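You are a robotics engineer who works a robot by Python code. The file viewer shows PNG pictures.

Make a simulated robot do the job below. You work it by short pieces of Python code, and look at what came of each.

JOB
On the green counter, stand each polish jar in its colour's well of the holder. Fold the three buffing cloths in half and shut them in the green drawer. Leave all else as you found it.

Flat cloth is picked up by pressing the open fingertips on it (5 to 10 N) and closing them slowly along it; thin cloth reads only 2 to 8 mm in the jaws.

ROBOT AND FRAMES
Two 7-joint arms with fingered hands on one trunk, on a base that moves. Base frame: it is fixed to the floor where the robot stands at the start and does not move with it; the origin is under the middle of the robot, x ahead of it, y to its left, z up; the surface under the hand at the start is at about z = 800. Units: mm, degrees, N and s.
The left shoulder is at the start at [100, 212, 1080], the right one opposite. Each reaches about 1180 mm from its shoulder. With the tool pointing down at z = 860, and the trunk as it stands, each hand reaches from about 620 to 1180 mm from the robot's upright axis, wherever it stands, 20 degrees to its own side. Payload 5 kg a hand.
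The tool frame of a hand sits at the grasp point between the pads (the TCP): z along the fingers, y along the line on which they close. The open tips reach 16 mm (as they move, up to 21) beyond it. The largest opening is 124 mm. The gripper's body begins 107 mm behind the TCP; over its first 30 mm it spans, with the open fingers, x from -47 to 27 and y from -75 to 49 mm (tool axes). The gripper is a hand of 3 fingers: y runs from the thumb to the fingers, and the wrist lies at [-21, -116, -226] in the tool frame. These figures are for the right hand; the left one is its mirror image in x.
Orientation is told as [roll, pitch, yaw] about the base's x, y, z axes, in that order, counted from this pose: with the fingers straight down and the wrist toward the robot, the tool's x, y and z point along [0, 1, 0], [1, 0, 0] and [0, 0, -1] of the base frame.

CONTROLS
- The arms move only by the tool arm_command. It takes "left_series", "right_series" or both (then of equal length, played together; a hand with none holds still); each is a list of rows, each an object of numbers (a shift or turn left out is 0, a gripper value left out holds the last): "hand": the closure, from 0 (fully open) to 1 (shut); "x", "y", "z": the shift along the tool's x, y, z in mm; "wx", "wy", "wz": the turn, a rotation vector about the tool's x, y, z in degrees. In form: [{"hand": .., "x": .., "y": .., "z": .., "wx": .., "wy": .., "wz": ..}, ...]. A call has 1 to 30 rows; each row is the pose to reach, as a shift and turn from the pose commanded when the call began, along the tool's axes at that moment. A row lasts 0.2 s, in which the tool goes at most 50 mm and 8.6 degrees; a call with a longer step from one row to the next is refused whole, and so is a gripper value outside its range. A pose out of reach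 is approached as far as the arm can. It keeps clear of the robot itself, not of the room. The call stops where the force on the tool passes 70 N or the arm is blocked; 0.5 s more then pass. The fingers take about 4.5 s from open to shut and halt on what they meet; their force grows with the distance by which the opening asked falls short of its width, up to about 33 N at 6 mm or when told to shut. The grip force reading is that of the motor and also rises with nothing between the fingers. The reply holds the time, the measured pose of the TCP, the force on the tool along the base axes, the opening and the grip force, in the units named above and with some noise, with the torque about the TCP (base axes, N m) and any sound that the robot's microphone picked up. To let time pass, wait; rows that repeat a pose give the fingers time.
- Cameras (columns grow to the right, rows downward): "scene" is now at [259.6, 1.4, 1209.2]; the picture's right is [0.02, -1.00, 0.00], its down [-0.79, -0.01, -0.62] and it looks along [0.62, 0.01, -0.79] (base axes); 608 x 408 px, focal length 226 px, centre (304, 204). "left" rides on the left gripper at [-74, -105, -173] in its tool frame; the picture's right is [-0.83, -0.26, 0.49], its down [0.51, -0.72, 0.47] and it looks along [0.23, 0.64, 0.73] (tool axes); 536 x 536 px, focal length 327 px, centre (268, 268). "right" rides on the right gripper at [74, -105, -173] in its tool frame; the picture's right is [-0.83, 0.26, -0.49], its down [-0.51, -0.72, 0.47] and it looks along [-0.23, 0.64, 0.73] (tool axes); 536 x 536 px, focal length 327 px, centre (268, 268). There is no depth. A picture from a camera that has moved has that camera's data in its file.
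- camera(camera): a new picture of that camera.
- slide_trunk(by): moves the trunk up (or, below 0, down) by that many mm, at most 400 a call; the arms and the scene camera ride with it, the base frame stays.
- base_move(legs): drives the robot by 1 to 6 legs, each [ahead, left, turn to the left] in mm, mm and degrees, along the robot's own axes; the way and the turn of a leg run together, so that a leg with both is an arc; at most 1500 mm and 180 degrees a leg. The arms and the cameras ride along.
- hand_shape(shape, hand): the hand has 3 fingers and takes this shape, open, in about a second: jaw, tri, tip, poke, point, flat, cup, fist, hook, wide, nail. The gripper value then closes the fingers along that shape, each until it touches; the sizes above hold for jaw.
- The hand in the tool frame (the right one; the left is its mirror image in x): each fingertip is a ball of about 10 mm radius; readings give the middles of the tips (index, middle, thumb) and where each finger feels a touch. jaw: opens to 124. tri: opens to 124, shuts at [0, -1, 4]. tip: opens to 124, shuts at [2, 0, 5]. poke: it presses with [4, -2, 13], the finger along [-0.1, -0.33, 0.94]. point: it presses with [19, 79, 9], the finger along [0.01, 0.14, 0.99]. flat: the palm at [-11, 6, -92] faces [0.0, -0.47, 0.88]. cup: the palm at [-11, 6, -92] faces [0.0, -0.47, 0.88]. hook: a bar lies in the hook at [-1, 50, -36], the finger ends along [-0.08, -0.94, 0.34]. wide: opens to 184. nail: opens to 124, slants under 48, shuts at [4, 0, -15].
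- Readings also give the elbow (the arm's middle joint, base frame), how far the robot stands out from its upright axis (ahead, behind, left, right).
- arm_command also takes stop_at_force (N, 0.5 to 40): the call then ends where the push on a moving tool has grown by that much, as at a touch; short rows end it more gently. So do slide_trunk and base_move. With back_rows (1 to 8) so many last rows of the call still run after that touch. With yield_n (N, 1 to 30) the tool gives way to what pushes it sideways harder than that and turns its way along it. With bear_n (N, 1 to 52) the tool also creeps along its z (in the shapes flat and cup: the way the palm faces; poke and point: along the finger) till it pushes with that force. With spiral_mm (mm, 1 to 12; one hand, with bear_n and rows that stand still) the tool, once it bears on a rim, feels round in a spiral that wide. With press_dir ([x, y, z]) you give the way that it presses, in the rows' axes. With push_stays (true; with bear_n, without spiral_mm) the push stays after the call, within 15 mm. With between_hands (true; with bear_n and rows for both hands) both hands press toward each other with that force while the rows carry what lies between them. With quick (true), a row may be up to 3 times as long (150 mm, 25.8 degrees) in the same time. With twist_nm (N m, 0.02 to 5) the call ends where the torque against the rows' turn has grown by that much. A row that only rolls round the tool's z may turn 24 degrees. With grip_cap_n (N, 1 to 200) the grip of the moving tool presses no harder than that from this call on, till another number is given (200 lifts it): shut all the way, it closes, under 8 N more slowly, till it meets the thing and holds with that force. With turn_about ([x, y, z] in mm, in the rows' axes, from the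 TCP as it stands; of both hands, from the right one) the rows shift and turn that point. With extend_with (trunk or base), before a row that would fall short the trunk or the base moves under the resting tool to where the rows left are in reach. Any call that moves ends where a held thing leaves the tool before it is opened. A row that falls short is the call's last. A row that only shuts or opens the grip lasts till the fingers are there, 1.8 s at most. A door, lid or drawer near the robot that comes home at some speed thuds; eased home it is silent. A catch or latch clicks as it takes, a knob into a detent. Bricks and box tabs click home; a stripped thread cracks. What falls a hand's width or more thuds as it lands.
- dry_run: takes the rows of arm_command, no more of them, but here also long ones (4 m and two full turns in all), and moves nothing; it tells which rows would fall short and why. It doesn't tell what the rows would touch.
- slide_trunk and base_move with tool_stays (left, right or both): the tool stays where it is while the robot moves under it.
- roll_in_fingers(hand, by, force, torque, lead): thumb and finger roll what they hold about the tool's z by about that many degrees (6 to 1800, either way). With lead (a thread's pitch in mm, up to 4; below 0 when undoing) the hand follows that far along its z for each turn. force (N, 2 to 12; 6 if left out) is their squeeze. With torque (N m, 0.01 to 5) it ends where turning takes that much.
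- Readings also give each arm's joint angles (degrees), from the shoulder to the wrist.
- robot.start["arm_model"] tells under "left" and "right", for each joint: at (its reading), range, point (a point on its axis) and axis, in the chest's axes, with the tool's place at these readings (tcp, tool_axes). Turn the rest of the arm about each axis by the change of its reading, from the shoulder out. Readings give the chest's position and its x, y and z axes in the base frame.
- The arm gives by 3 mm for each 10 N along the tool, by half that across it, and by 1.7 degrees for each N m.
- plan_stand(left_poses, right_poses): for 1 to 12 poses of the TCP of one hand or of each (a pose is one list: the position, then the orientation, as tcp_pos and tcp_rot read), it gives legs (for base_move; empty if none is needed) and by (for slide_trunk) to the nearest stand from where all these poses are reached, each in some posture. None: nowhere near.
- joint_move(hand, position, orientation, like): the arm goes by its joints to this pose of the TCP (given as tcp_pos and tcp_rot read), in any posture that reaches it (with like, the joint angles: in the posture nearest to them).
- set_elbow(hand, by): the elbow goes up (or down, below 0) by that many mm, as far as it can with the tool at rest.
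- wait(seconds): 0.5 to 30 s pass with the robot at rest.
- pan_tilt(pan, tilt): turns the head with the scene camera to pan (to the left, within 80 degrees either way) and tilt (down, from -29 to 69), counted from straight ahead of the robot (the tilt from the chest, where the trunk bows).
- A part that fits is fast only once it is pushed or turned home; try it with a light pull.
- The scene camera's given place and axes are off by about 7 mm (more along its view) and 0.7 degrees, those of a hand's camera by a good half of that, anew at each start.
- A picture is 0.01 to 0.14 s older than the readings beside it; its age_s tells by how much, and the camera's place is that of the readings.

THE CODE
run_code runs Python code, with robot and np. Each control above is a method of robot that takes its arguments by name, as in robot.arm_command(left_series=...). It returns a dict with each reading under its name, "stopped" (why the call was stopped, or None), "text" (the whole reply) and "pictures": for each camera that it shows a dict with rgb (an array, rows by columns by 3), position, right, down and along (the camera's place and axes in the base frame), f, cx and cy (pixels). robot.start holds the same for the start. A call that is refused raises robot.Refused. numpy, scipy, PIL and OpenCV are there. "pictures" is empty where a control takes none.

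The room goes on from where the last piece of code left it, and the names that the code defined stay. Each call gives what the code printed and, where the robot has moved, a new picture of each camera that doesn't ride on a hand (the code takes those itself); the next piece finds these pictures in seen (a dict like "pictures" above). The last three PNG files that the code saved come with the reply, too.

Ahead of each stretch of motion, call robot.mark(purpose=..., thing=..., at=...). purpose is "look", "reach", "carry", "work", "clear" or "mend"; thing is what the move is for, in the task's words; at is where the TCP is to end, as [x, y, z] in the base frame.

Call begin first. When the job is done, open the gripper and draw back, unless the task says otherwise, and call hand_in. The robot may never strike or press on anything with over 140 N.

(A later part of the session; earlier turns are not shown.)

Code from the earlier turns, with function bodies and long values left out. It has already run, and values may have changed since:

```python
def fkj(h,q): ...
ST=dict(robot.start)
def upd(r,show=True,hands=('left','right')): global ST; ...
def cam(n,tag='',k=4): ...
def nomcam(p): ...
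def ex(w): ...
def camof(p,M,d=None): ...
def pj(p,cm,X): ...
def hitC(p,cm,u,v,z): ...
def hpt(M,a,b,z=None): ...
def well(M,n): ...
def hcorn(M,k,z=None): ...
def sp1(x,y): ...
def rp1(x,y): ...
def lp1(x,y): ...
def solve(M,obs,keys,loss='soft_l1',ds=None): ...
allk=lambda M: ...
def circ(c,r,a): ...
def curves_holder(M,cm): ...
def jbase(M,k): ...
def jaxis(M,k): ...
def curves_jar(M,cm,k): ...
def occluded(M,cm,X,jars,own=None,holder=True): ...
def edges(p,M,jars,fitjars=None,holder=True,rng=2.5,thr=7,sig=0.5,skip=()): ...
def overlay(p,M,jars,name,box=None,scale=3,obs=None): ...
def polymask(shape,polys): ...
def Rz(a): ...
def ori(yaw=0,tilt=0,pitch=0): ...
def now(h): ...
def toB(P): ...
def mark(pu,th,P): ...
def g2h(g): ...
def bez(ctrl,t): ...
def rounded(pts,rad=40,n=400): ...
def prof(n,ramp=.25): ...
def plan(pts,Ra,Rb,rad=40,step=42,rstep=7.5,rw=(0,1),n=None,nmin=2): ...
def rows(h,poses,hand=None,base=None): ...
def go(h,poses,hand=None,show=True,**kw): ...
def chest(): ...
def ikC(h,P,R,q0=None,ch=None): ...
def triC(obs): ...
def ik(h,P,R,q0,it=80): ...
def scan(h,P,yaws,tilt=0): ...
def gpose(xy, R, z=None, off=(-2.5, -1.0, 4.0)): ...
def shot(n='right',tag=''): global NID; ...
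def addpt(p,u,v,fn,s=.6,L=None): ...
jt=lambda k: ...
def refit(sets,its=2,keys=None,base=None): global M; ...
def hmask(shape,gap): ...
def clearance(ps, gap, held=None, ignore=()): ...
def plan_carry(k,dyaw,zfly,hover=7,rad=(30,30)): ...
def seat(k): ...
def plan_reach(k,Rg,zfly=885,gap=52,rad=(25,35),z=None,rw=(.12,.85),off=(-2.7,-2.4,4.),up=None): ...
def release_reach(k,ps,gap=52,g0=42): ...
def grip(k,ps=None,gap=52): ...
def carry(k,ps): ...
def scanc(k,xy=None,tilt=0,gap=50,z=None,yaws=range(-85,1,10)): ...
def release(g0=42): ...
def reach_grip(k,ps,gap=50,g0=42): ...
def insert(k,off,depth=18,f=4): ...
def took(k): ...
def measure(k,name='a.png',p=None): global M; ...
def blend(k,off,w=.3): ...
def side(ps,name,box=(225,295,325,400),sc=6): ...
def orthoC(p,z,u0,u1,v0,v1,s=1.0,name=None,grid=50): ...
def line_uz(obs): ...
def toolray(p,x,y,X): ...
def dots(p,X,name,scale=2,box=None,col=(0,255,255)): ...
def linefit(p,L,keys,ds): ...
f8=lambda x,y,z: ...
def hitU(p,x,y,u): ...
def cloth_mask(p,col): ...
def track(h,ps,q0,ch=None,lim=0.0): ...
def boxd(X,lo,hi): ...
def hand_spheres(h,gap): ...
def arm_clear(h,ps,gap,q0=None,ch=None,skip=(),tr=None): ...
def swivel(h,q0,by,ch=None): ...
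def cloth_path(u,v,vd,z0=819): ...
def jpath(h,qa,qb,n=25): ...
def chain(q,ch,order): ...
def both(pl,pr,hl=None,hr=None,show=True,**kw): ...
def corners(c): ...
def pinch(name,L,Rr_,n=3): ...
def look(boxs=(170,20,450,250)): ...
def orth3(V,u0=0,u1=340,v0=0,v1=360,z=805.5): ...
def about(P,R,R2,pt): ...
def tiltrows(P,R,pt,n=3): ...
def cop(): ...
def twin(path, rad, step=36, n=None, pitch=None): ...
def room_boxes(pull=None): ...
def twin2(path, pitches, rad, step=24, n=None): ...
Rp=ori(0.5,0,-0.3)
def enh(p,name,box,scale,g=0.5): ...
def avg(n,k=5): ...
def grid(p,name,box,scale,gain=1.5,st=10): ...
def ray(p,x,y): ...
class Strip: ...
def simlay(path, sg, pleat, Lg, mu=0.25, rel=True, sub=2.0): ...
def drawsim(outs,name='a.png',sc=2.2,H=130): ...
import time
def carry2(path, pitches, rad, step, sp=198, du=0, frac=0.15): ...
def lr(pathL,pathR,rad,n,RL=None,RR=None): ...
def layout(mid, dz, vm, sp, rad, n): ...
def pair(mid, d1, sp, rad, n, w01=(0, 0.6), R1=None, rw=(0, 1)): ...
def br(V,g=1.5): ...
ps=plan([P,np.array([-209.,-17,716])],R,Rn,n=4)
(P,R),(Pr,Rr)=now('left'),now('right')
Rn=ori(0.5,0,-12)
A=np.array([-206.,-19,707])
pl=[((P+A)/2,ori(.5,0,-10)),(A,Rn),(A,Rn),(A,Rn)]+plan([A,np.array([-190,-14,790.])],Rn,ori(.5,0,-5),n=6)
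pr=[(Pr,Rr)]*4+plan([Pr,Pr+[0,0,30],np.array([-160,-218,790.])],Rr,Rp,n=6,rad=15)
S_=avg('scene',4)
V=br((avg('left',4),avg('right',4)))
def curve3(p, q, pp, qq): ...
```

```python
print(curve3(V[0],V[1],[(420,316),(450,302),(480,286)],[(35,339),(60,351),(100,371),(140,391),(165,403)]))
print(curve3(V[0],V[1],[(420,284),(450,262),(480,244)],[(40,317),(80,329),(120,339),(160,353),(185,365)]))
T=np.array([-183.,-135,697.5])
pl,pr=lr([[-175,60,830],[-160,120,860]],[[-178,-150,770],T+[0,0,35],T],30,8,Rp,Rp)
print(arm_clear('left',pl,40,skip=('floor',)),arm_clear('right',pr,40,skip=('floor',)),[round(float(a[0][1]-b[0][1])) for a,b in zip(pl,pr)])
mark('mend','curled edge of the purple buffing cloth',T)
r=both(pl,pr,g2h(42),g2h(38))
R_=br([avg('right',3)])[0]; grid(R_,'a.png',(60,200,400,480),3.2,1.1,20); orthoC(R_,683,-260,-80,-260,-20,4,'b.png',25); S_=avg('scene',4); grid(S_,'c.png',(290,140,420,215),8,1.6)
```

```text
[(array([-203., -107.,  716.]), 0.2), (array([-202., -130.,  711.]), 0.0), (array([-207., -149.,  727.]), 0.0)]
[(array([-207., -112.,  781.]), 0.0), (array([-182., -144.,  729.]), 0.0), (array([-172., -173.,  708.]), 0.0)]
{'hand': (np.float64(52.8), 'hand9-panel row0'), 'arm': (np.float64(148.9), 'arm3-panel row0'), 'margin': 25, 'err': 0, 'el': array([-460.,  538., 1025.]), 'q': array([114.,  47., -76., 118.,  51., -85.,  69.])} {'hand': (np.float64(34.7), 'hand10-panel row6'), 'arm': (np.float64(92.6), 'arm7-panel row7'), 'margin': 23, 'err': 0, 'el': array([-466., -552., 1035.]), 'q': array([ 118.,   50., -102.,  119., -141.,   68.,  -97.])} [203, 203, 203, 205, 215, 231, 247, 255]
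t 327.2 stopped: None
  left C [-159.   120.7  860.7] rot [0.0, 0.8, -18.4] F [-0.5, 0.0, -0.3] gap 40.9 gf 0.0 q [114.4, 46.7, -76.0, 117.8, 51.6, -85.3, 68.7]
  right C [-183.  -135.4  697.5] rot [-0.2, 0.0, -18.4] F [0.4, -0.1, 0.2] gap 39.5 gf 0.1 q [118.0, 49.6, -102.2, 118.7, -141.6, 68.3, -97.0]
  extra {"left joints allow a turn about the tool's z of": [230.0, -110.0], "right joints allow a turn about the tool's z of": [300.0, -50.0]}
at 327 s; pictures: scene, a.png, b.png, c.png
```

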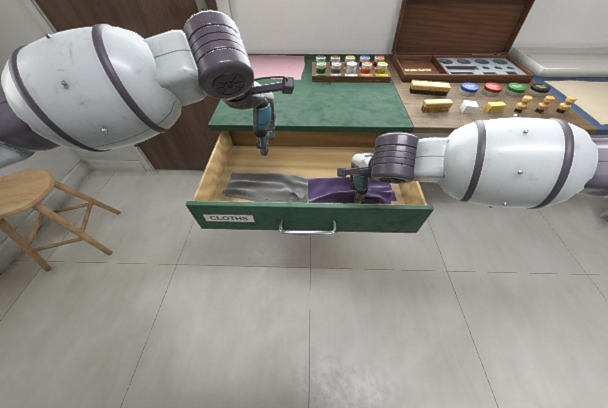

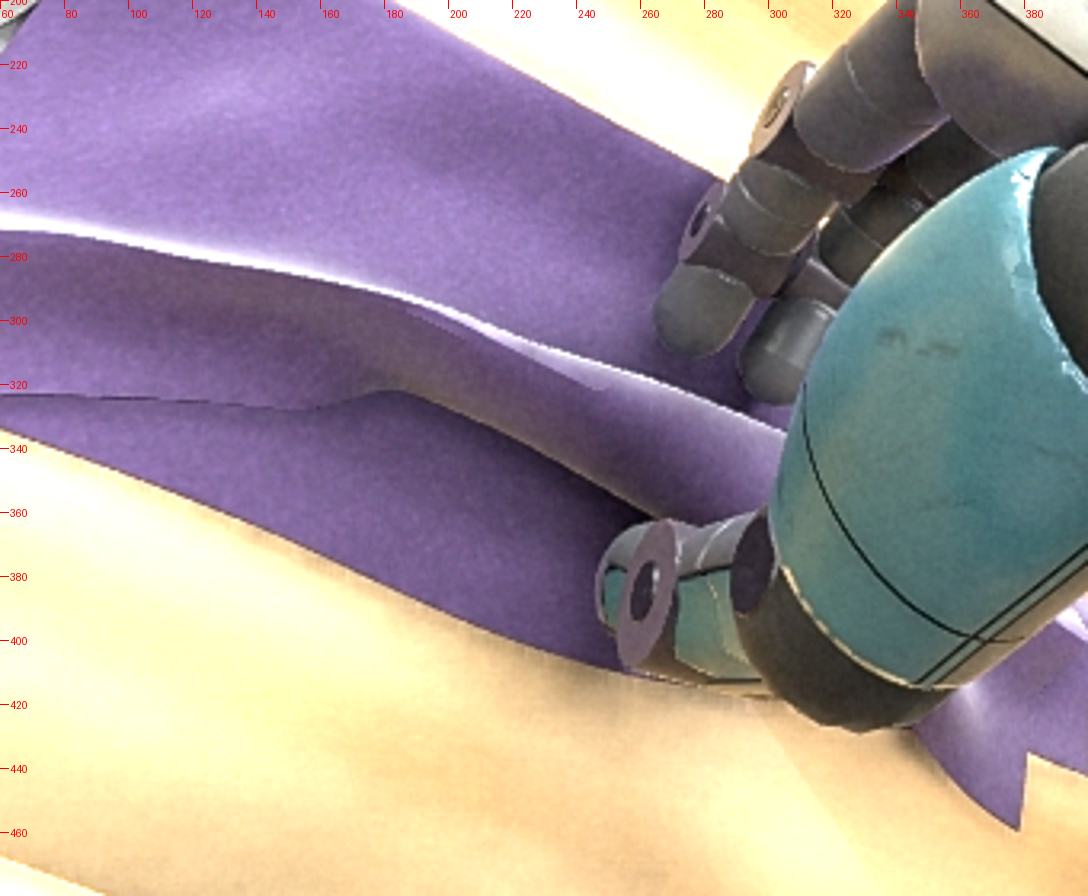

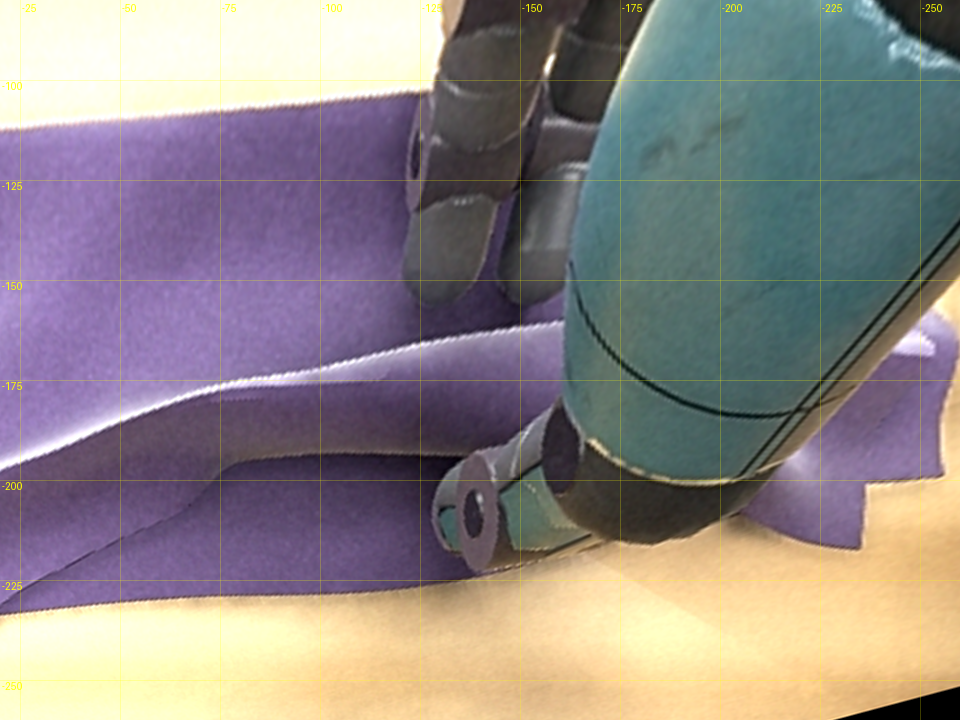

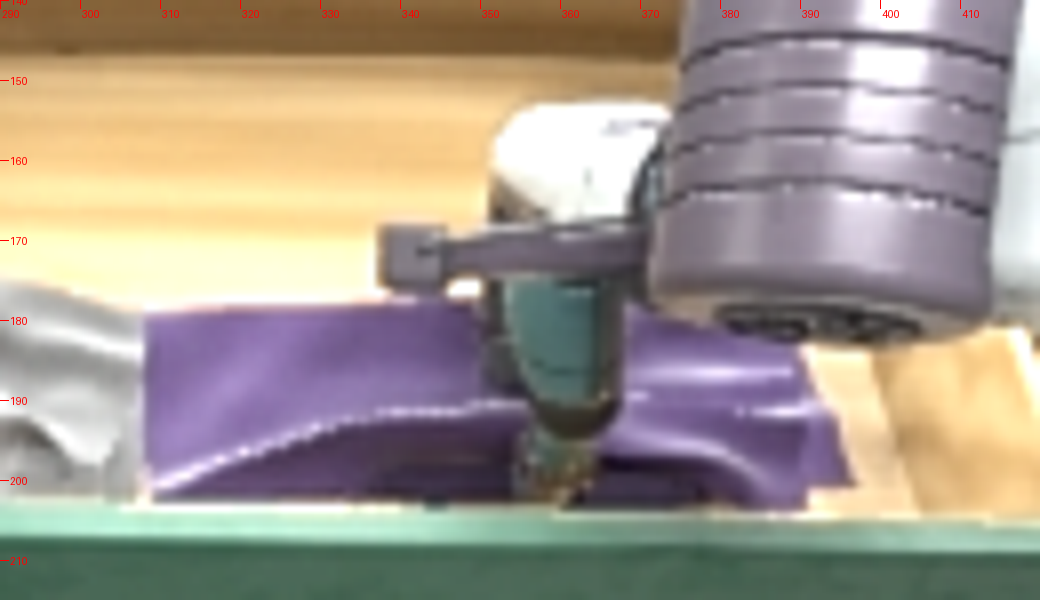

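```python
r=upd(robot.arm_command(right_series=[{'y':-3,'hand':1.0},{'y':-3,'hand':1.0},{'y':-3,'hand':1.0}]),True,('right',))
Pr,Rr=now('right')
r=go('right',plan([Pr,np.array([-190,-135,727.])],Rr,ori(.5,0,-10),n=4))
print(ST['right_fingertips'])
V=br((avg('left',3),avg('right',3))); orth3(V,-290,0,-300,40,683); S_=avg('scene',4); grid(S_,'c.png',(290,140,420,215),8,1.6)
```

```text
t 328.2 stopped: None
  right C [-185.4 -135.7  697.5] rot [-0.3, 0.0, -18.4] F [0.3, -0.1, 0.3] gap 22.4 gf 0.0 q [118.0, 49.8, -102.2, 119.0, -141.8, 68.5, -96.8]
  extra {'left_mean force': [-0.59, -0.04, -0.2], 'right_mean force': [0.16, -0.25, 0.3], "right joints allow a turn about the tool's z of": [300.0, -50.0]}
t 329.6 stopped: None
  right C [-190.4 -135.1  726.7] rot [0.1, 10.2, -18.3] F [0.1, 0.0, 0.1] gap 0.0 gf 32.9 q [121.8, 48.8, -100.0, 115.5, -124.6, 70.4, -105.3]
  extra {"right joints allow a turn about the tool's z of": [300.0, -40.0]}
[[9.0, 6.1, 6.2], [-15.7, 2.4, 4.7], [-0.9, -12.8, 5.0]]
at 330 s; pictures: scene, b.png, a.png, c.png
```

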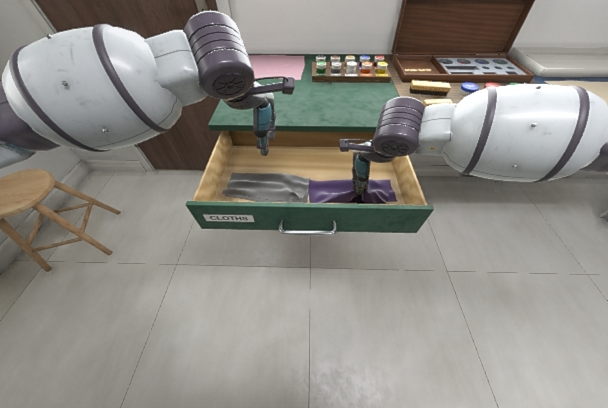

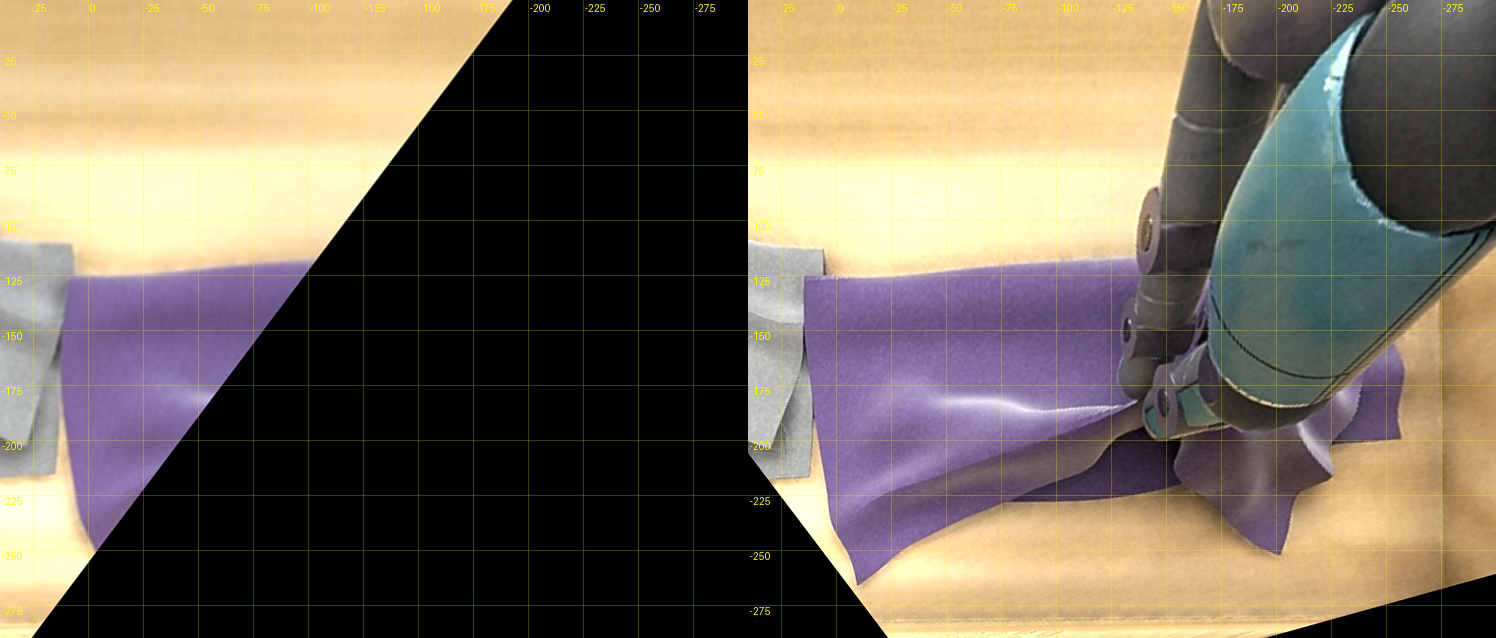

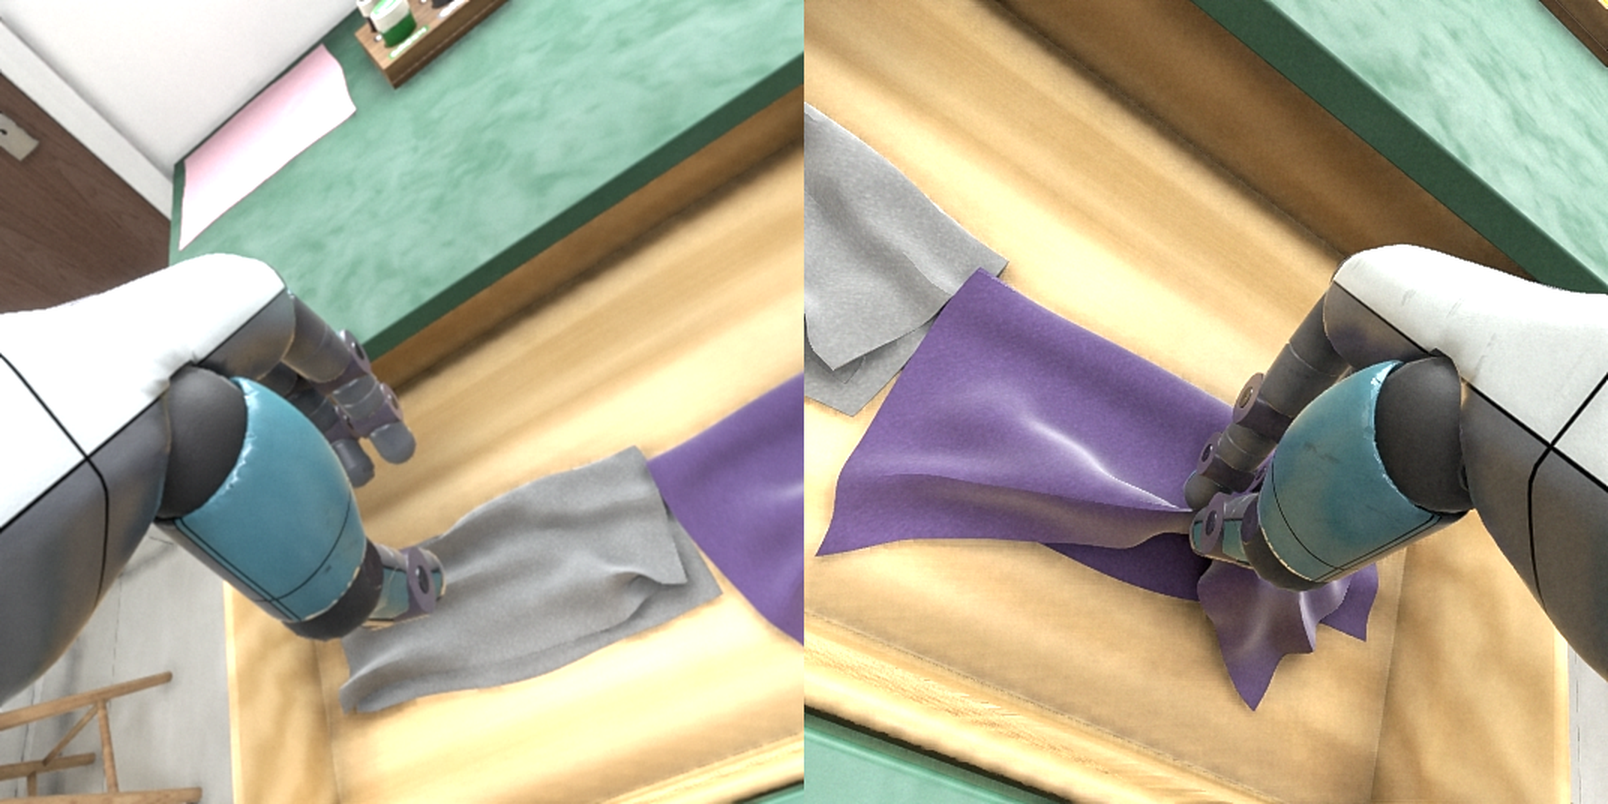

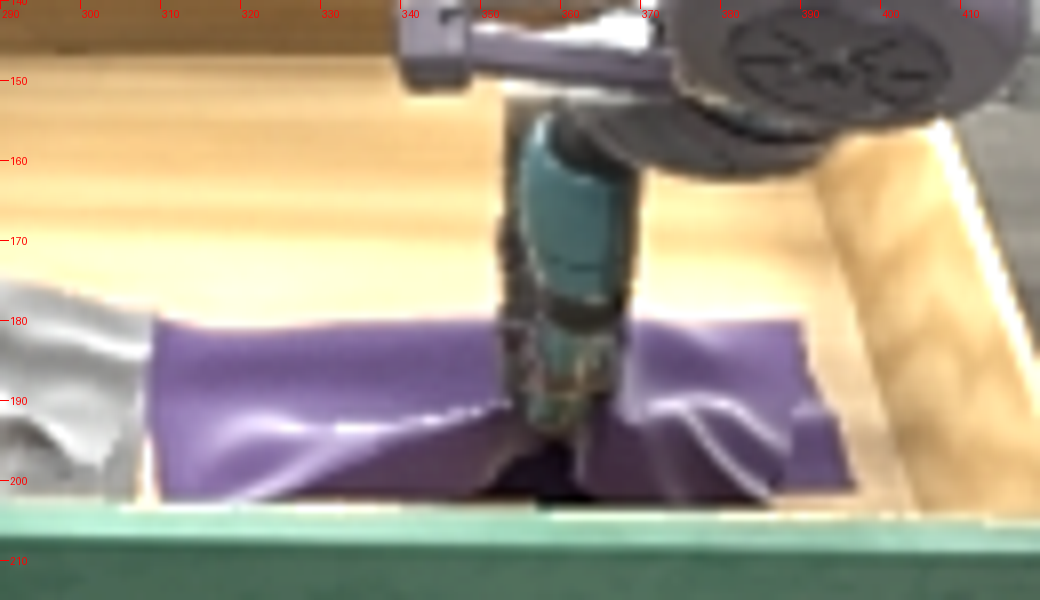

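```python
Pr,Rr=now('right'); Rn=ori(.5,0,-14); A=np.array([-172.,-138,712])
ps=plan([Pr,np.array([-176,-137,727.]),A],Rr,Rn,n=4,rad=8)+[(A,Rn)]*3+plan([A,np.array([-175,-165,785.])],Rn,ori(.5,0,-4),n=5)
r=go('right',ps,[None]*4+[g2h(50)]*8)
V=br((avg('left',3),avg('right',3))); orth3(V,-290,0,-300,40,683); S_=avg('scene',4); grid(S_,'c.png',(290,140,420,215),8,1.6)
```

```text
t 333.8 stopped: None
  right C [-175.2 -164.6  784.9] rot [-0.1, 4.0, -18.5] F [0.2, -0.2, 0.3] gap 50.8 gf 0.1 q [126.0, 53.2, -99.1, 118.7, -126.4, 70.4, -106.3]
  extra {"right joints allow a turn about the tool's z of": [300.0, -40.0]}
at 334 s; pictures: scene, b.png, a.png, c.png
```

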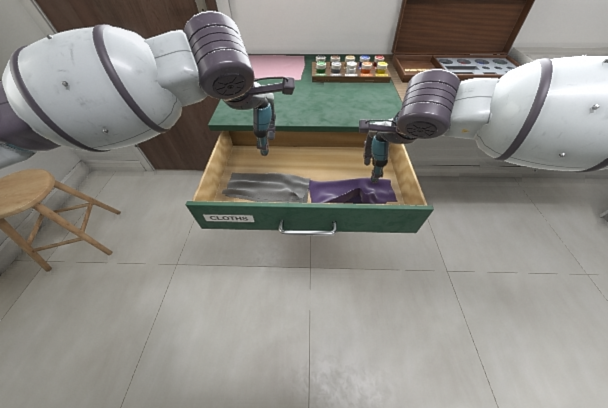

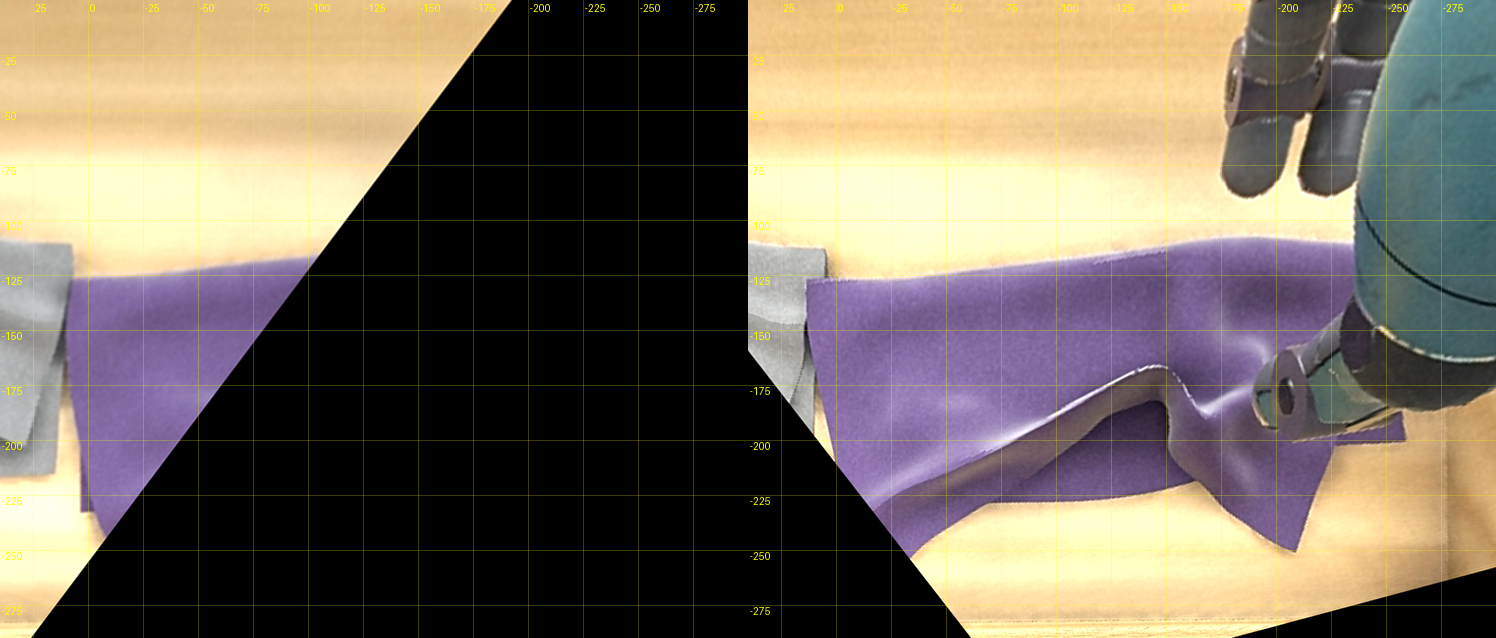

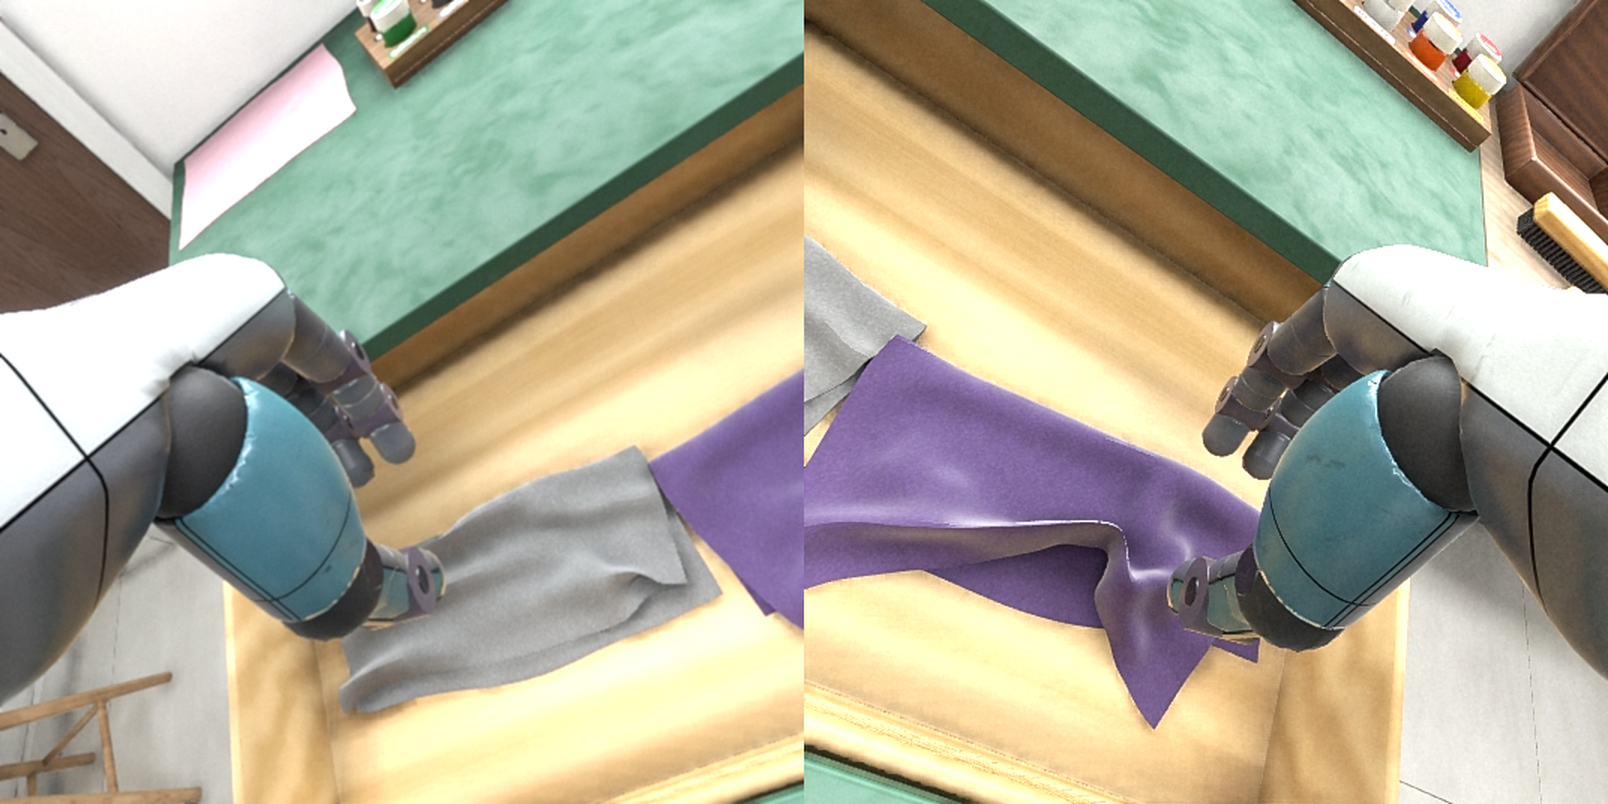

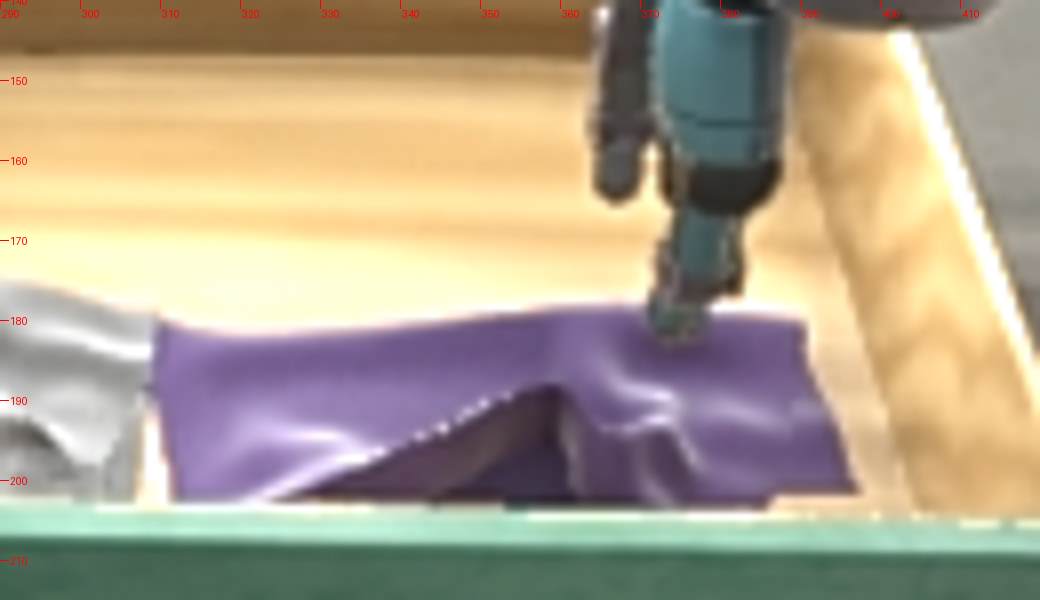

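```python
THB=np.array([0,-71.,3])
def thumb_pose(u,v,z,R,du=0): return (np.array([u+du,v,z])-R@THB,R)
RL=ori(0.5,17,7); RR=ori(0.5,7,7)
L0=thumb_pose(-246,-21,691,RL,1); L1=thumb_pose(-234,-5,691,RL,1); R0_=thumb_pose(-231,-202,691,RR,-2.5); R1_=thumb_pose(-205,-244,691,RR,-2.5)
(P,R),(Pr,Rr)=now('left'),now('right'); n=9
pl=plan([P,L0[0]+[5,25,110],L0[0]+[0,0,30]],R,RL,rad=40,n=n,rw=(0,.8)); pr=plan([Pr,R0_[0]+[0,0,70],R0_[0]+[0,0,30]],Rr,RR,rad=30,n=n,rw=(0,.8))
print(arm_clear('left',pl+[L0,L1],122,skip=('floor',)),arm_clear('right',pr+[R0_,R1_],122,skip=('floor',)))
print(arm_clear('left',[L0],122,skip=('floor',))['hand'],arm_clear('right',[R0_],122,skip=('floor',))['hand'],arm_clear('right',[R1_],122,skip=('floor',))['hand'])
cl=lambda p:p[0]+p[1]@np.array([-74,-105,-173]); cr=lambda p:p[0]+p[1]@np.array([74,-105,-173])
print([np.round(cl(a)-cr(b)) for a,b in zip(pl+[L0,L1],pr+[R0_,R1_])])
print(robot.dry_run(left_series=rows('left',pl+[L0,L1]),right_series=rows('right',pr+[R0_,R1_]))['text'][:300])
```

```text
{'hand': (np.float64(21.7), 'hand9-panel row8'), 'arm': (np.float64(52.9), 'arm5-panel row10'), 'margin': 24, 'err': 0, 'el': array([-464.,  493.,  904.]), 'q': array([ 97.,  40., -80., 116.,  25., -67.,  89.])} {'hand': (np.float64(11.9), 'hand4-sideR row10'), 'arm': (np.float64(82.2), 'arm7-panel row9'), 'margin': 13, 'err': 0, 'el': array([-511., -593., 1046.]), 'q': array([ 120.,   57., -105.,  116., -149.,   63., -103.])}
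(np.float64(21.7), 'hand9-panel row0') (np.float64(33.3), 'hand9-panel row0') (np.float64(11.9), 'hand4-sideR row0')
[array([  6., 131.,  68.]), array([  3., 122.,  66.]), array([  0., 111.,  66.]), array([-3., 99., 67.]), array([-5., 88., 66.]), array([-7., 81., 57.]), array([-9., 75., 42.]), array([-10.,  69.,  30.]), array([-10.,  66.,  24.]), array([-10.,  66.,  24.]), array([-24., 124.,  24.])]
every row is in reach
left fingertips at the last pose, as now bent (base frame): [[315.0, 74.0, 704.0], [323.0, 96.0, 696.0], [258.0, 100.0, 694.0]]
right fingertips at the last pose, as now bent (base frame): [[270.0, -148.0, 701.0], [263.0, -170.0, 704.0], [200.0, -134.0, 695.0]]
at 334 s; pictures: scene
```

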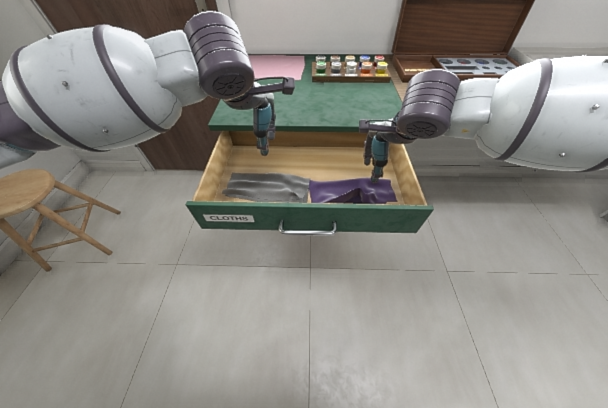

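```python
mark('mend','top corners of the purple buffing cloth',(L0[0]+R0_[0])/2)
r=both(pl,pr,0.0,0.0); time.sleep(1.2)
V=br((avg('left',3),avg('right',3))); upd(robot.arm_command(left_series=[{}],right_series=[{}])) if ST['left_finger_gap']<115 else None
V=br((avg('left',3),avg('right',3))); orth3(V,-290,0,-300,40,680)
for h in('left','right'):
    P,R=now(h); print(h,ST[h+'_fingertips'],np.round(P+R@np.array(ST[h+'_fingertips'][2])))
```

```text
t 336.1 stopped: None
  left C [-175.3  -17.   731.8] rot [-17.3, -6.8, -16.6] F [-0.5, 0.1, -0.4] gap 118.3 gf 0.1 q [98.8, 38.9, -79.7, 118.6, 26.4, -71.1, 89.6]
  right C [-162.8 -200.1  732.4] rot [-6.9, -7.0, -17.7] F [0.3, -0.1, 0.1] gap 123.5 gf 0.0 q [120.6, 55.0, -102.8, 121.0, -147.9, 70.2, -101.1]
  extra {"left joints allow a turn about the tool's z of": [60.0, -90.0], "right joints allow a turn about the tool's z of": [300.0, -50.0]}
left [[-9.2, 70.4, 3.9], [16.0, 72.4, 5.0], [0.3, -71.7, 2.5]] [-246.  -20.  721.]
right [[9.1, 71.2, 3.5], [-15.5, 71.0, 4.5], [0.1, -72.2, 1.3]] [-234. -202.  722.]
at 336 s; pictures: scene, b.png, a.png
```

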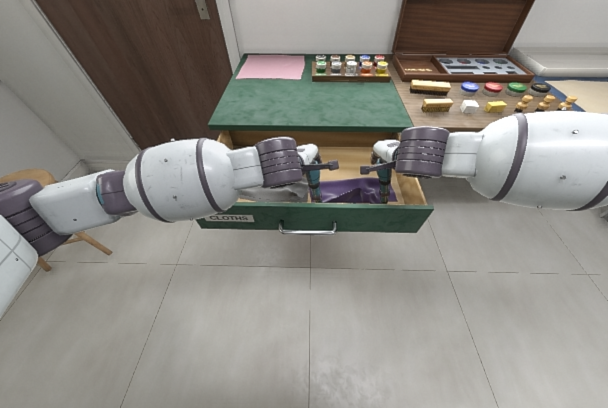

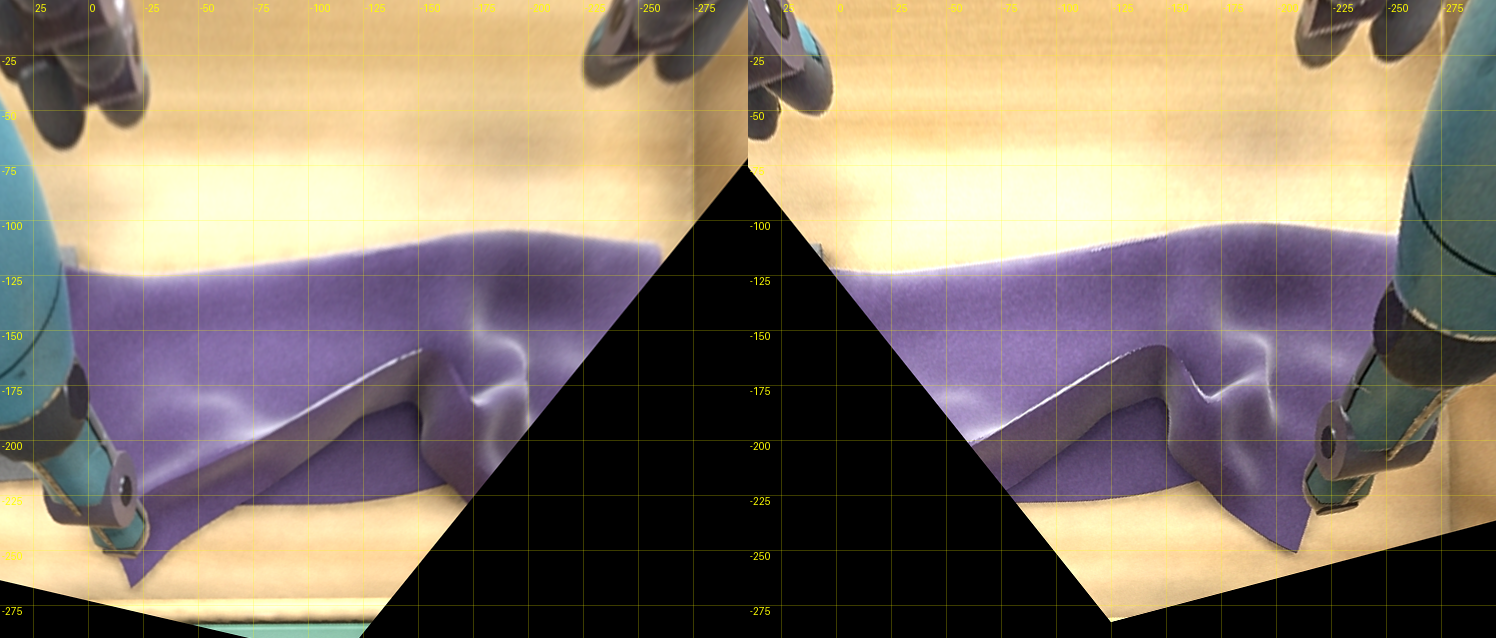

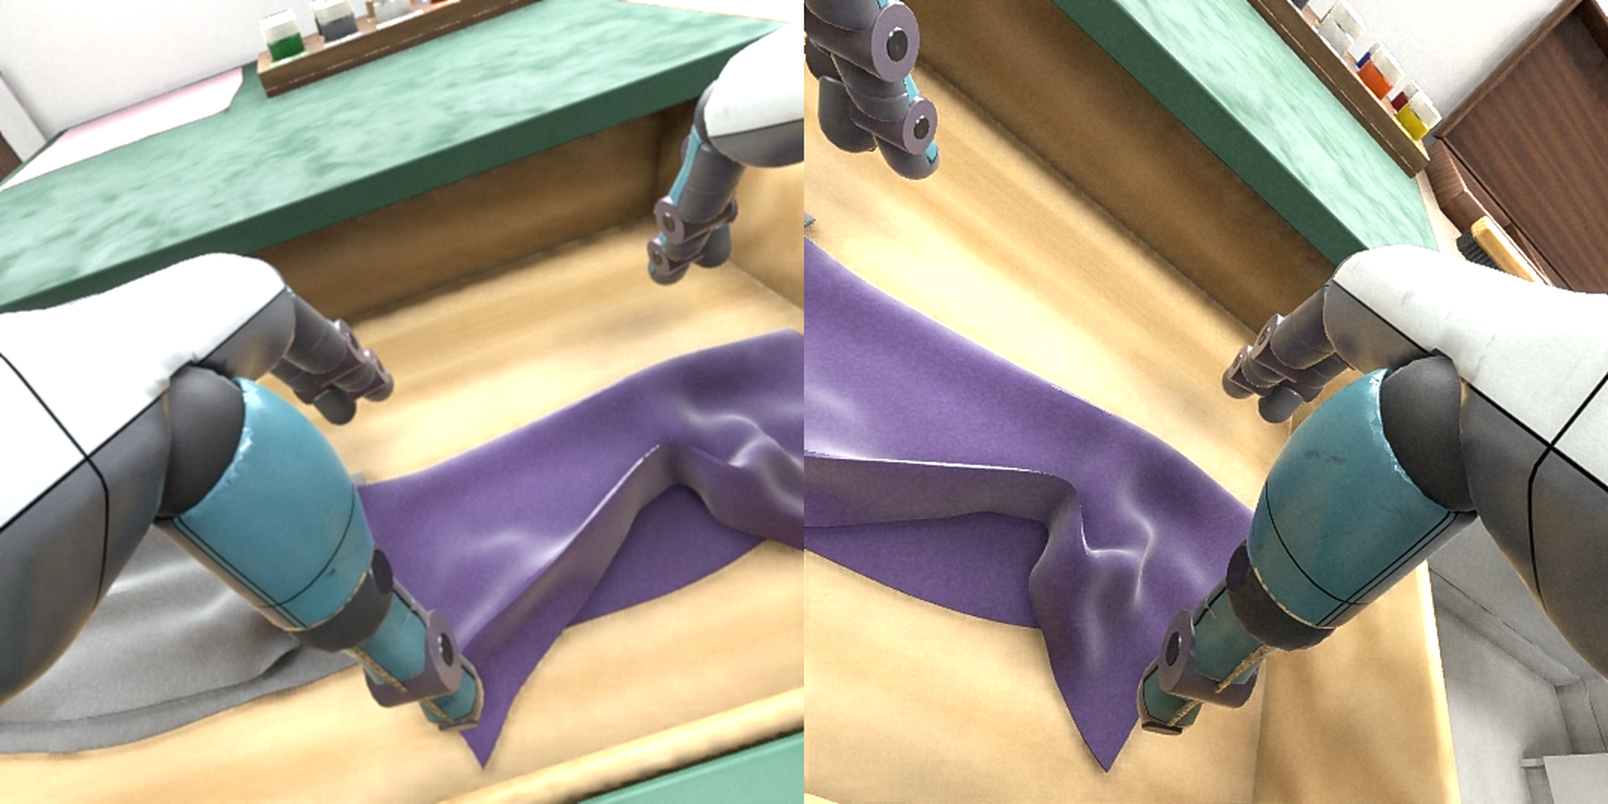

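```python
(P,R),(Pr,Rr)=now('left'),now('right')
r=both(plan([P,P+[0,-2,-26]],R,R,n=3),plan([Pr,Pr+[0,0,-27]],Rr,Rr,n=3))
T0={h:(np.array(ST[h+'_ft_force']),np.array(ST[h+'_torque'])) for h in('left','right')}
r=upd(robot.arm_command(left_series=[{}]*6,right_series=[{}]*6,bear_n=3)); cop()
if min(ST['left_ft_force'][2]-T0['left'][0][2],ST['right_ft_force'][2]-T0['right'][0][2])>1.2:
    (P,R),(Pr,Rr)=now('left'),now('right'); n=9
    r=both(plan([P,P+[13,18,0]],R,R,n=n),plan([Pr,Pr+[8,-22,0],Pr+[26,-41,0]],Rr,Rr,n=n,rad=20),bear_n=3); cop()
print(ST['left_fingertips'],ST['right_fingertips'])
V=br((avg('left',3),avg('right',3))); orth3(V,-290,0,-300,40,681)
```

```text
t 337.2 stopped: None
  left C [-174.9  -19.2  705.7] rot [-17.2, -6.9, -16.6] F [-0.6, -0.3, -0.4] gap 118.3 gf 0.0 q [96.5, 38.3, -80.3, 117.0, 23.8, -69.6, 89.9]
  right C [-163.4 -199.7  705.2] rot [-6.9, -7.0, -17.7] F [0.2, -0.2, 0.4] gap 123.5 gf 0.0 q [118.7, 54.3, -104.3, 119.8, -150.7, 68.9, -99.4]
  extra {"left joints allow a turn about the tool's z of": [60.0, -100.0], "right joints allow a turn about the tool's z of": [300.0, -50.0]}
t 338.9 stopped: None
  left C [-174.   -20.9  699.3] rot [-17.2, -6.8, -16.6] F [-0.3, 0.0, -0.3] gap 118.3 gf 0.1 q [95.9, 38.0, -80.3, 116.4, 23.1, -69.2, 89.9]
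  right C [-162.3 -201.   698.9] rot [-6.9, -7.0, -17.7] F [0.3, -0.1, 0.4] gap 123.5 gf 0.1 q [118.2, 54.2, -104.4, 119.3, -151.3, 68.4, -99.2]
  extra {'left_mean force': [-0.38, -0.09, -0.29], 'right_mean force': [0.33, -0.19, 0.21], "left joints allow a turn about the tool's z of": [60.0, -100.0], "right joints allow a turn about the tool's z of": [300.0, -50.0]}
left F [0.19 0.38 0.1 ] centre of pressure u -309.7 v -470.3
code65:14: RuntimeWarning: divide by zero encountered in scalar divide
  print(h,'F',F,'centre of pressure u',round((-15*F[0]-T[1])/F[2],1),'v',round((T[0]-15*F[1])/F[2],1))
right F [0.06 0.13 0.  ] centre of pressure u -inf v -inf
[[-9.2, 70.4, 3.9], [16.0, 72.4, 5.0], [0.3, -71.7, 2.5]] [[9.1, 71.2, 3.5], [-15.5, 71.0, 4.5], [0.1, -72.2, 1.3]]
at 339 s; pictures: scene, b.png, a.png
```

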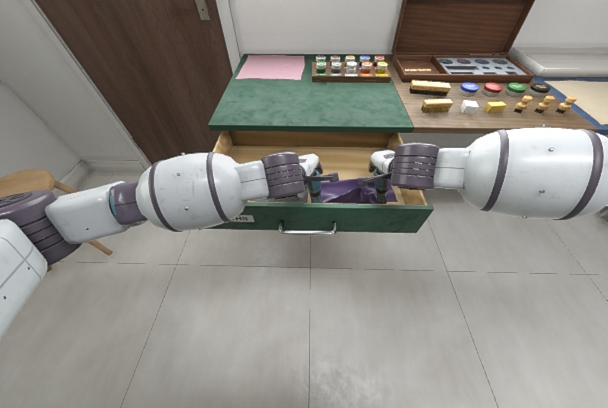

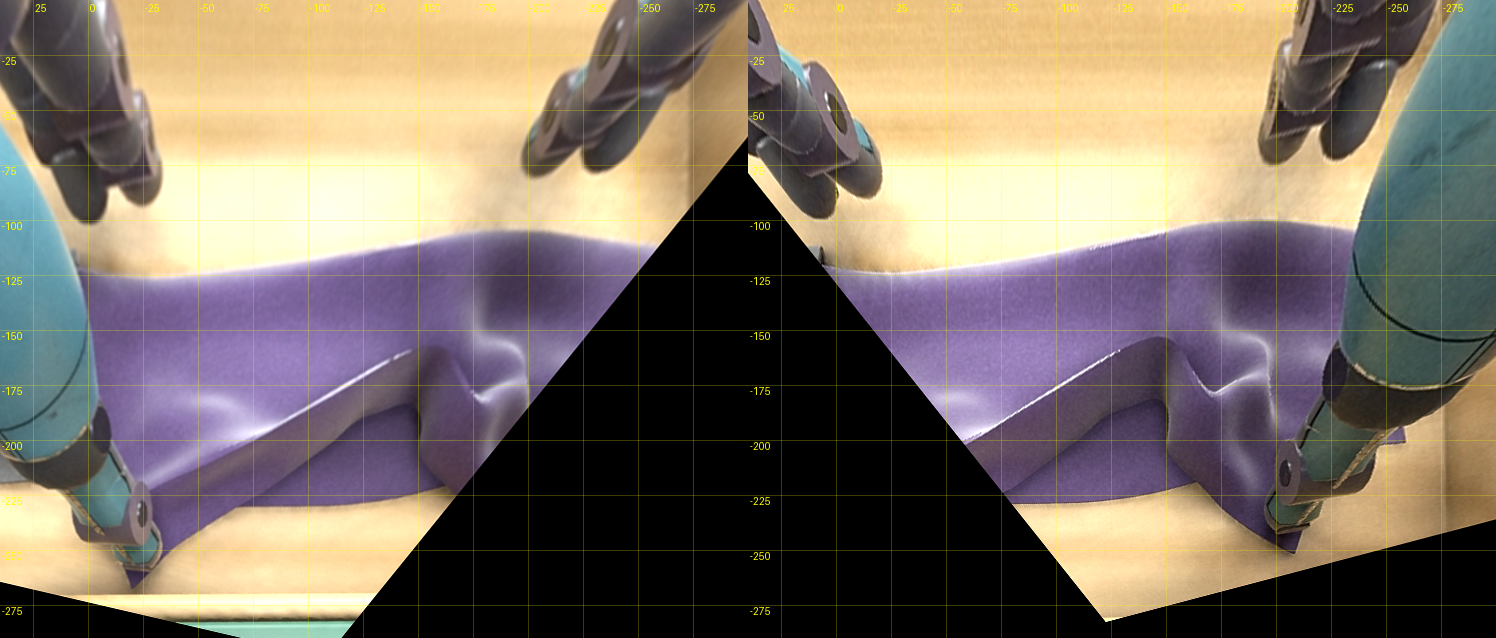

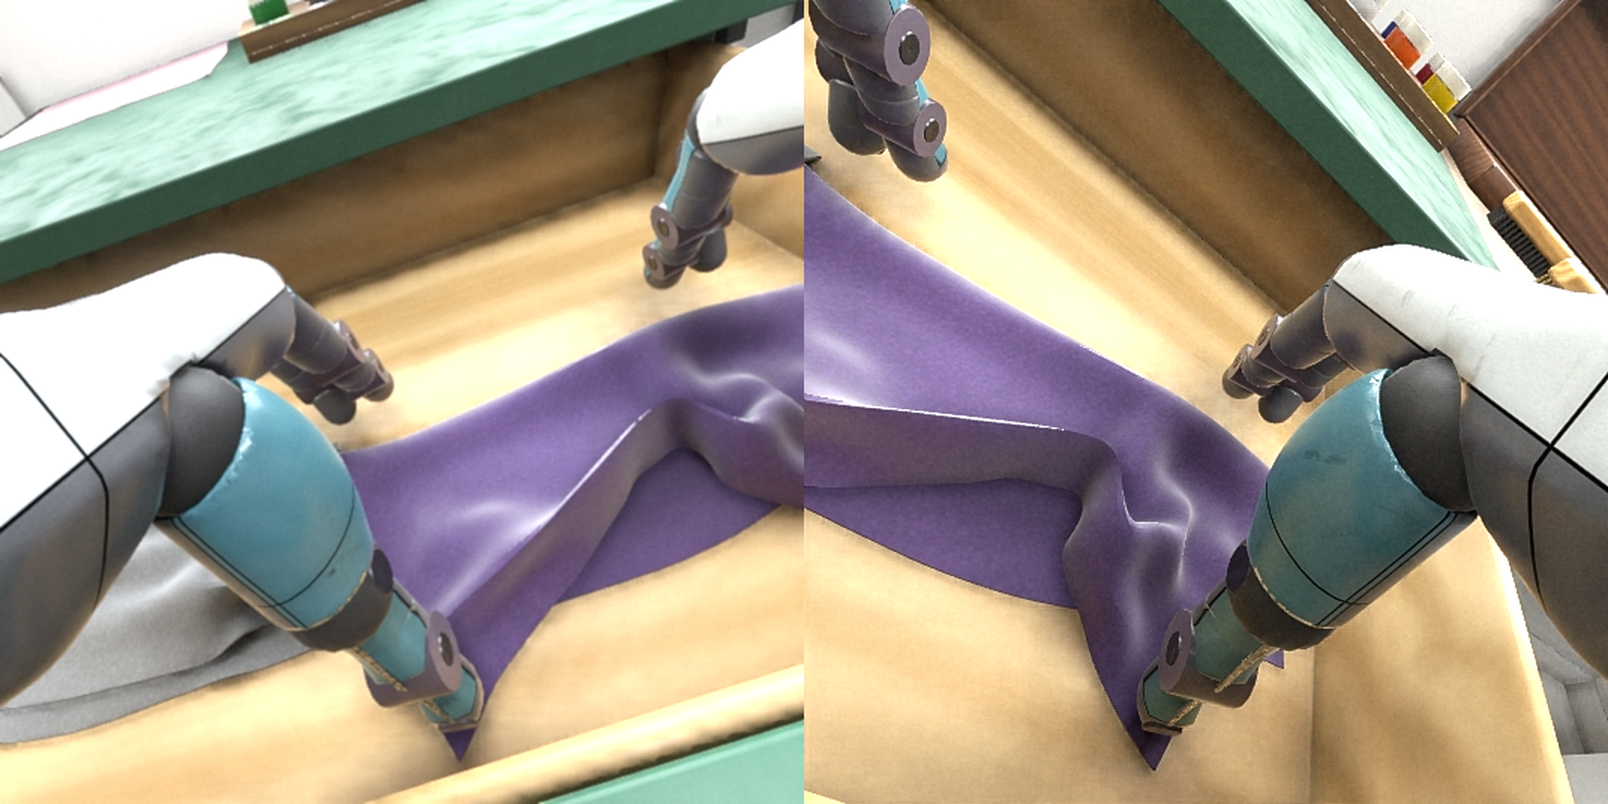

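```python
r=upd(robot.arm_command(left_series=[{'z':1}]*5,right_series=[{'z':1}]*5,bear_n=3.5)); cop()
if min(ST['left_ft_force'][2]-T0['left'][0][2],ST['right_ft_force'][2]-T0['right'][0][2])>1.2:
    (P,R),(Pr,Rr)=now('left'),now('right'); n=9
    r=both(plan([P,P+[12,19,0]],R,R,n=n),plan([Pr,Pr+[8,-21,0],Pr+[25,-40,0]],Rr,Rr,n=n,rad=20),bear_n=3); cop()
print(ST['left_fingertips'],ST['right_fingertips'])
V=br((avg('left',3),avg('right',3))); orth3(V,-290,0,-300,40,681)
```

```text
t 340.1 stopped: None
  left C [-173.5  -22.   695.9] rot [-17.3, -6.6, -16.7] F [-0.2, 0.2, 3.2] gap 118.3 gf 0.1 q [95.7, 37.8, -80.3, 116.0, 23.2, -69.0, 89.7]
  right C [-162.5 -201.   697.5] rot [-6.9, -6.7, -17.7] F [1.1, -0.2, 4.5] gap 118.3 gf 0.0 q [118.1, 54.1, -104.3, 119.1, -151.0, 68.3, -99.4]
  extra {'left_mean force': [-0.29, 0.43, 2.34], 'right_mean force': [0.87, -0.03, 3.67], "left joints allow a turn about the tool's z of": [60.0, -100.0], "right joints allow a turn about the tool's z of": [300.0, -50.0]}
left F [0.22 0.6  3.6 ] centre of pressure u -84.4 v 1.3
right F [0.85 0.29 4.1 ] centre of pressure u -78.7 v -6.2
t 342.5 stopped: None
  left C [-162.    -4.6  695.3] rot [-17.4, -6.2, -16.4] F [-2.0, -1.3, 5.5] gap 114.1 gf 0.1 q [95.7, 39.3, -79.5, 115.0, 24.8, -67.0, 88.2]
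  right C [-137.9 -241.   697.8] rot [-6.9, -6.8, -17.8] F [-0.2, 0.3, 1.9] gap 119.0 gf 0.1 q [118.3, 56.8, -103.9, 115.5, -149.5, 63.3, -103.5]
  extra {'left_touch': [None, None, [7.6, -77.6, 11.1]], "left joints allow a turn about the tool's z of": [60.0, -100.0], "right joints allow a turn about the tool's z of": [310.0, -50.0]}
left F [-1.  -1.4  5.9] centre of pressure u -76.2 v -1.8
right F [-0.54  0.34  1.5 ] centre of pressure u -70.5 v -8.2
[[-9.2, 70.4, 3.9], [16.0, 72.4, 5.0], [-1.0, -68.0, 1.9]] [[9.1, 71.2, 3.5], [-15.5, 71.0, 4.5], [-0.2, -72.8, 0.4]]
at 343 s; pictures: scene, b.png, a.png
```

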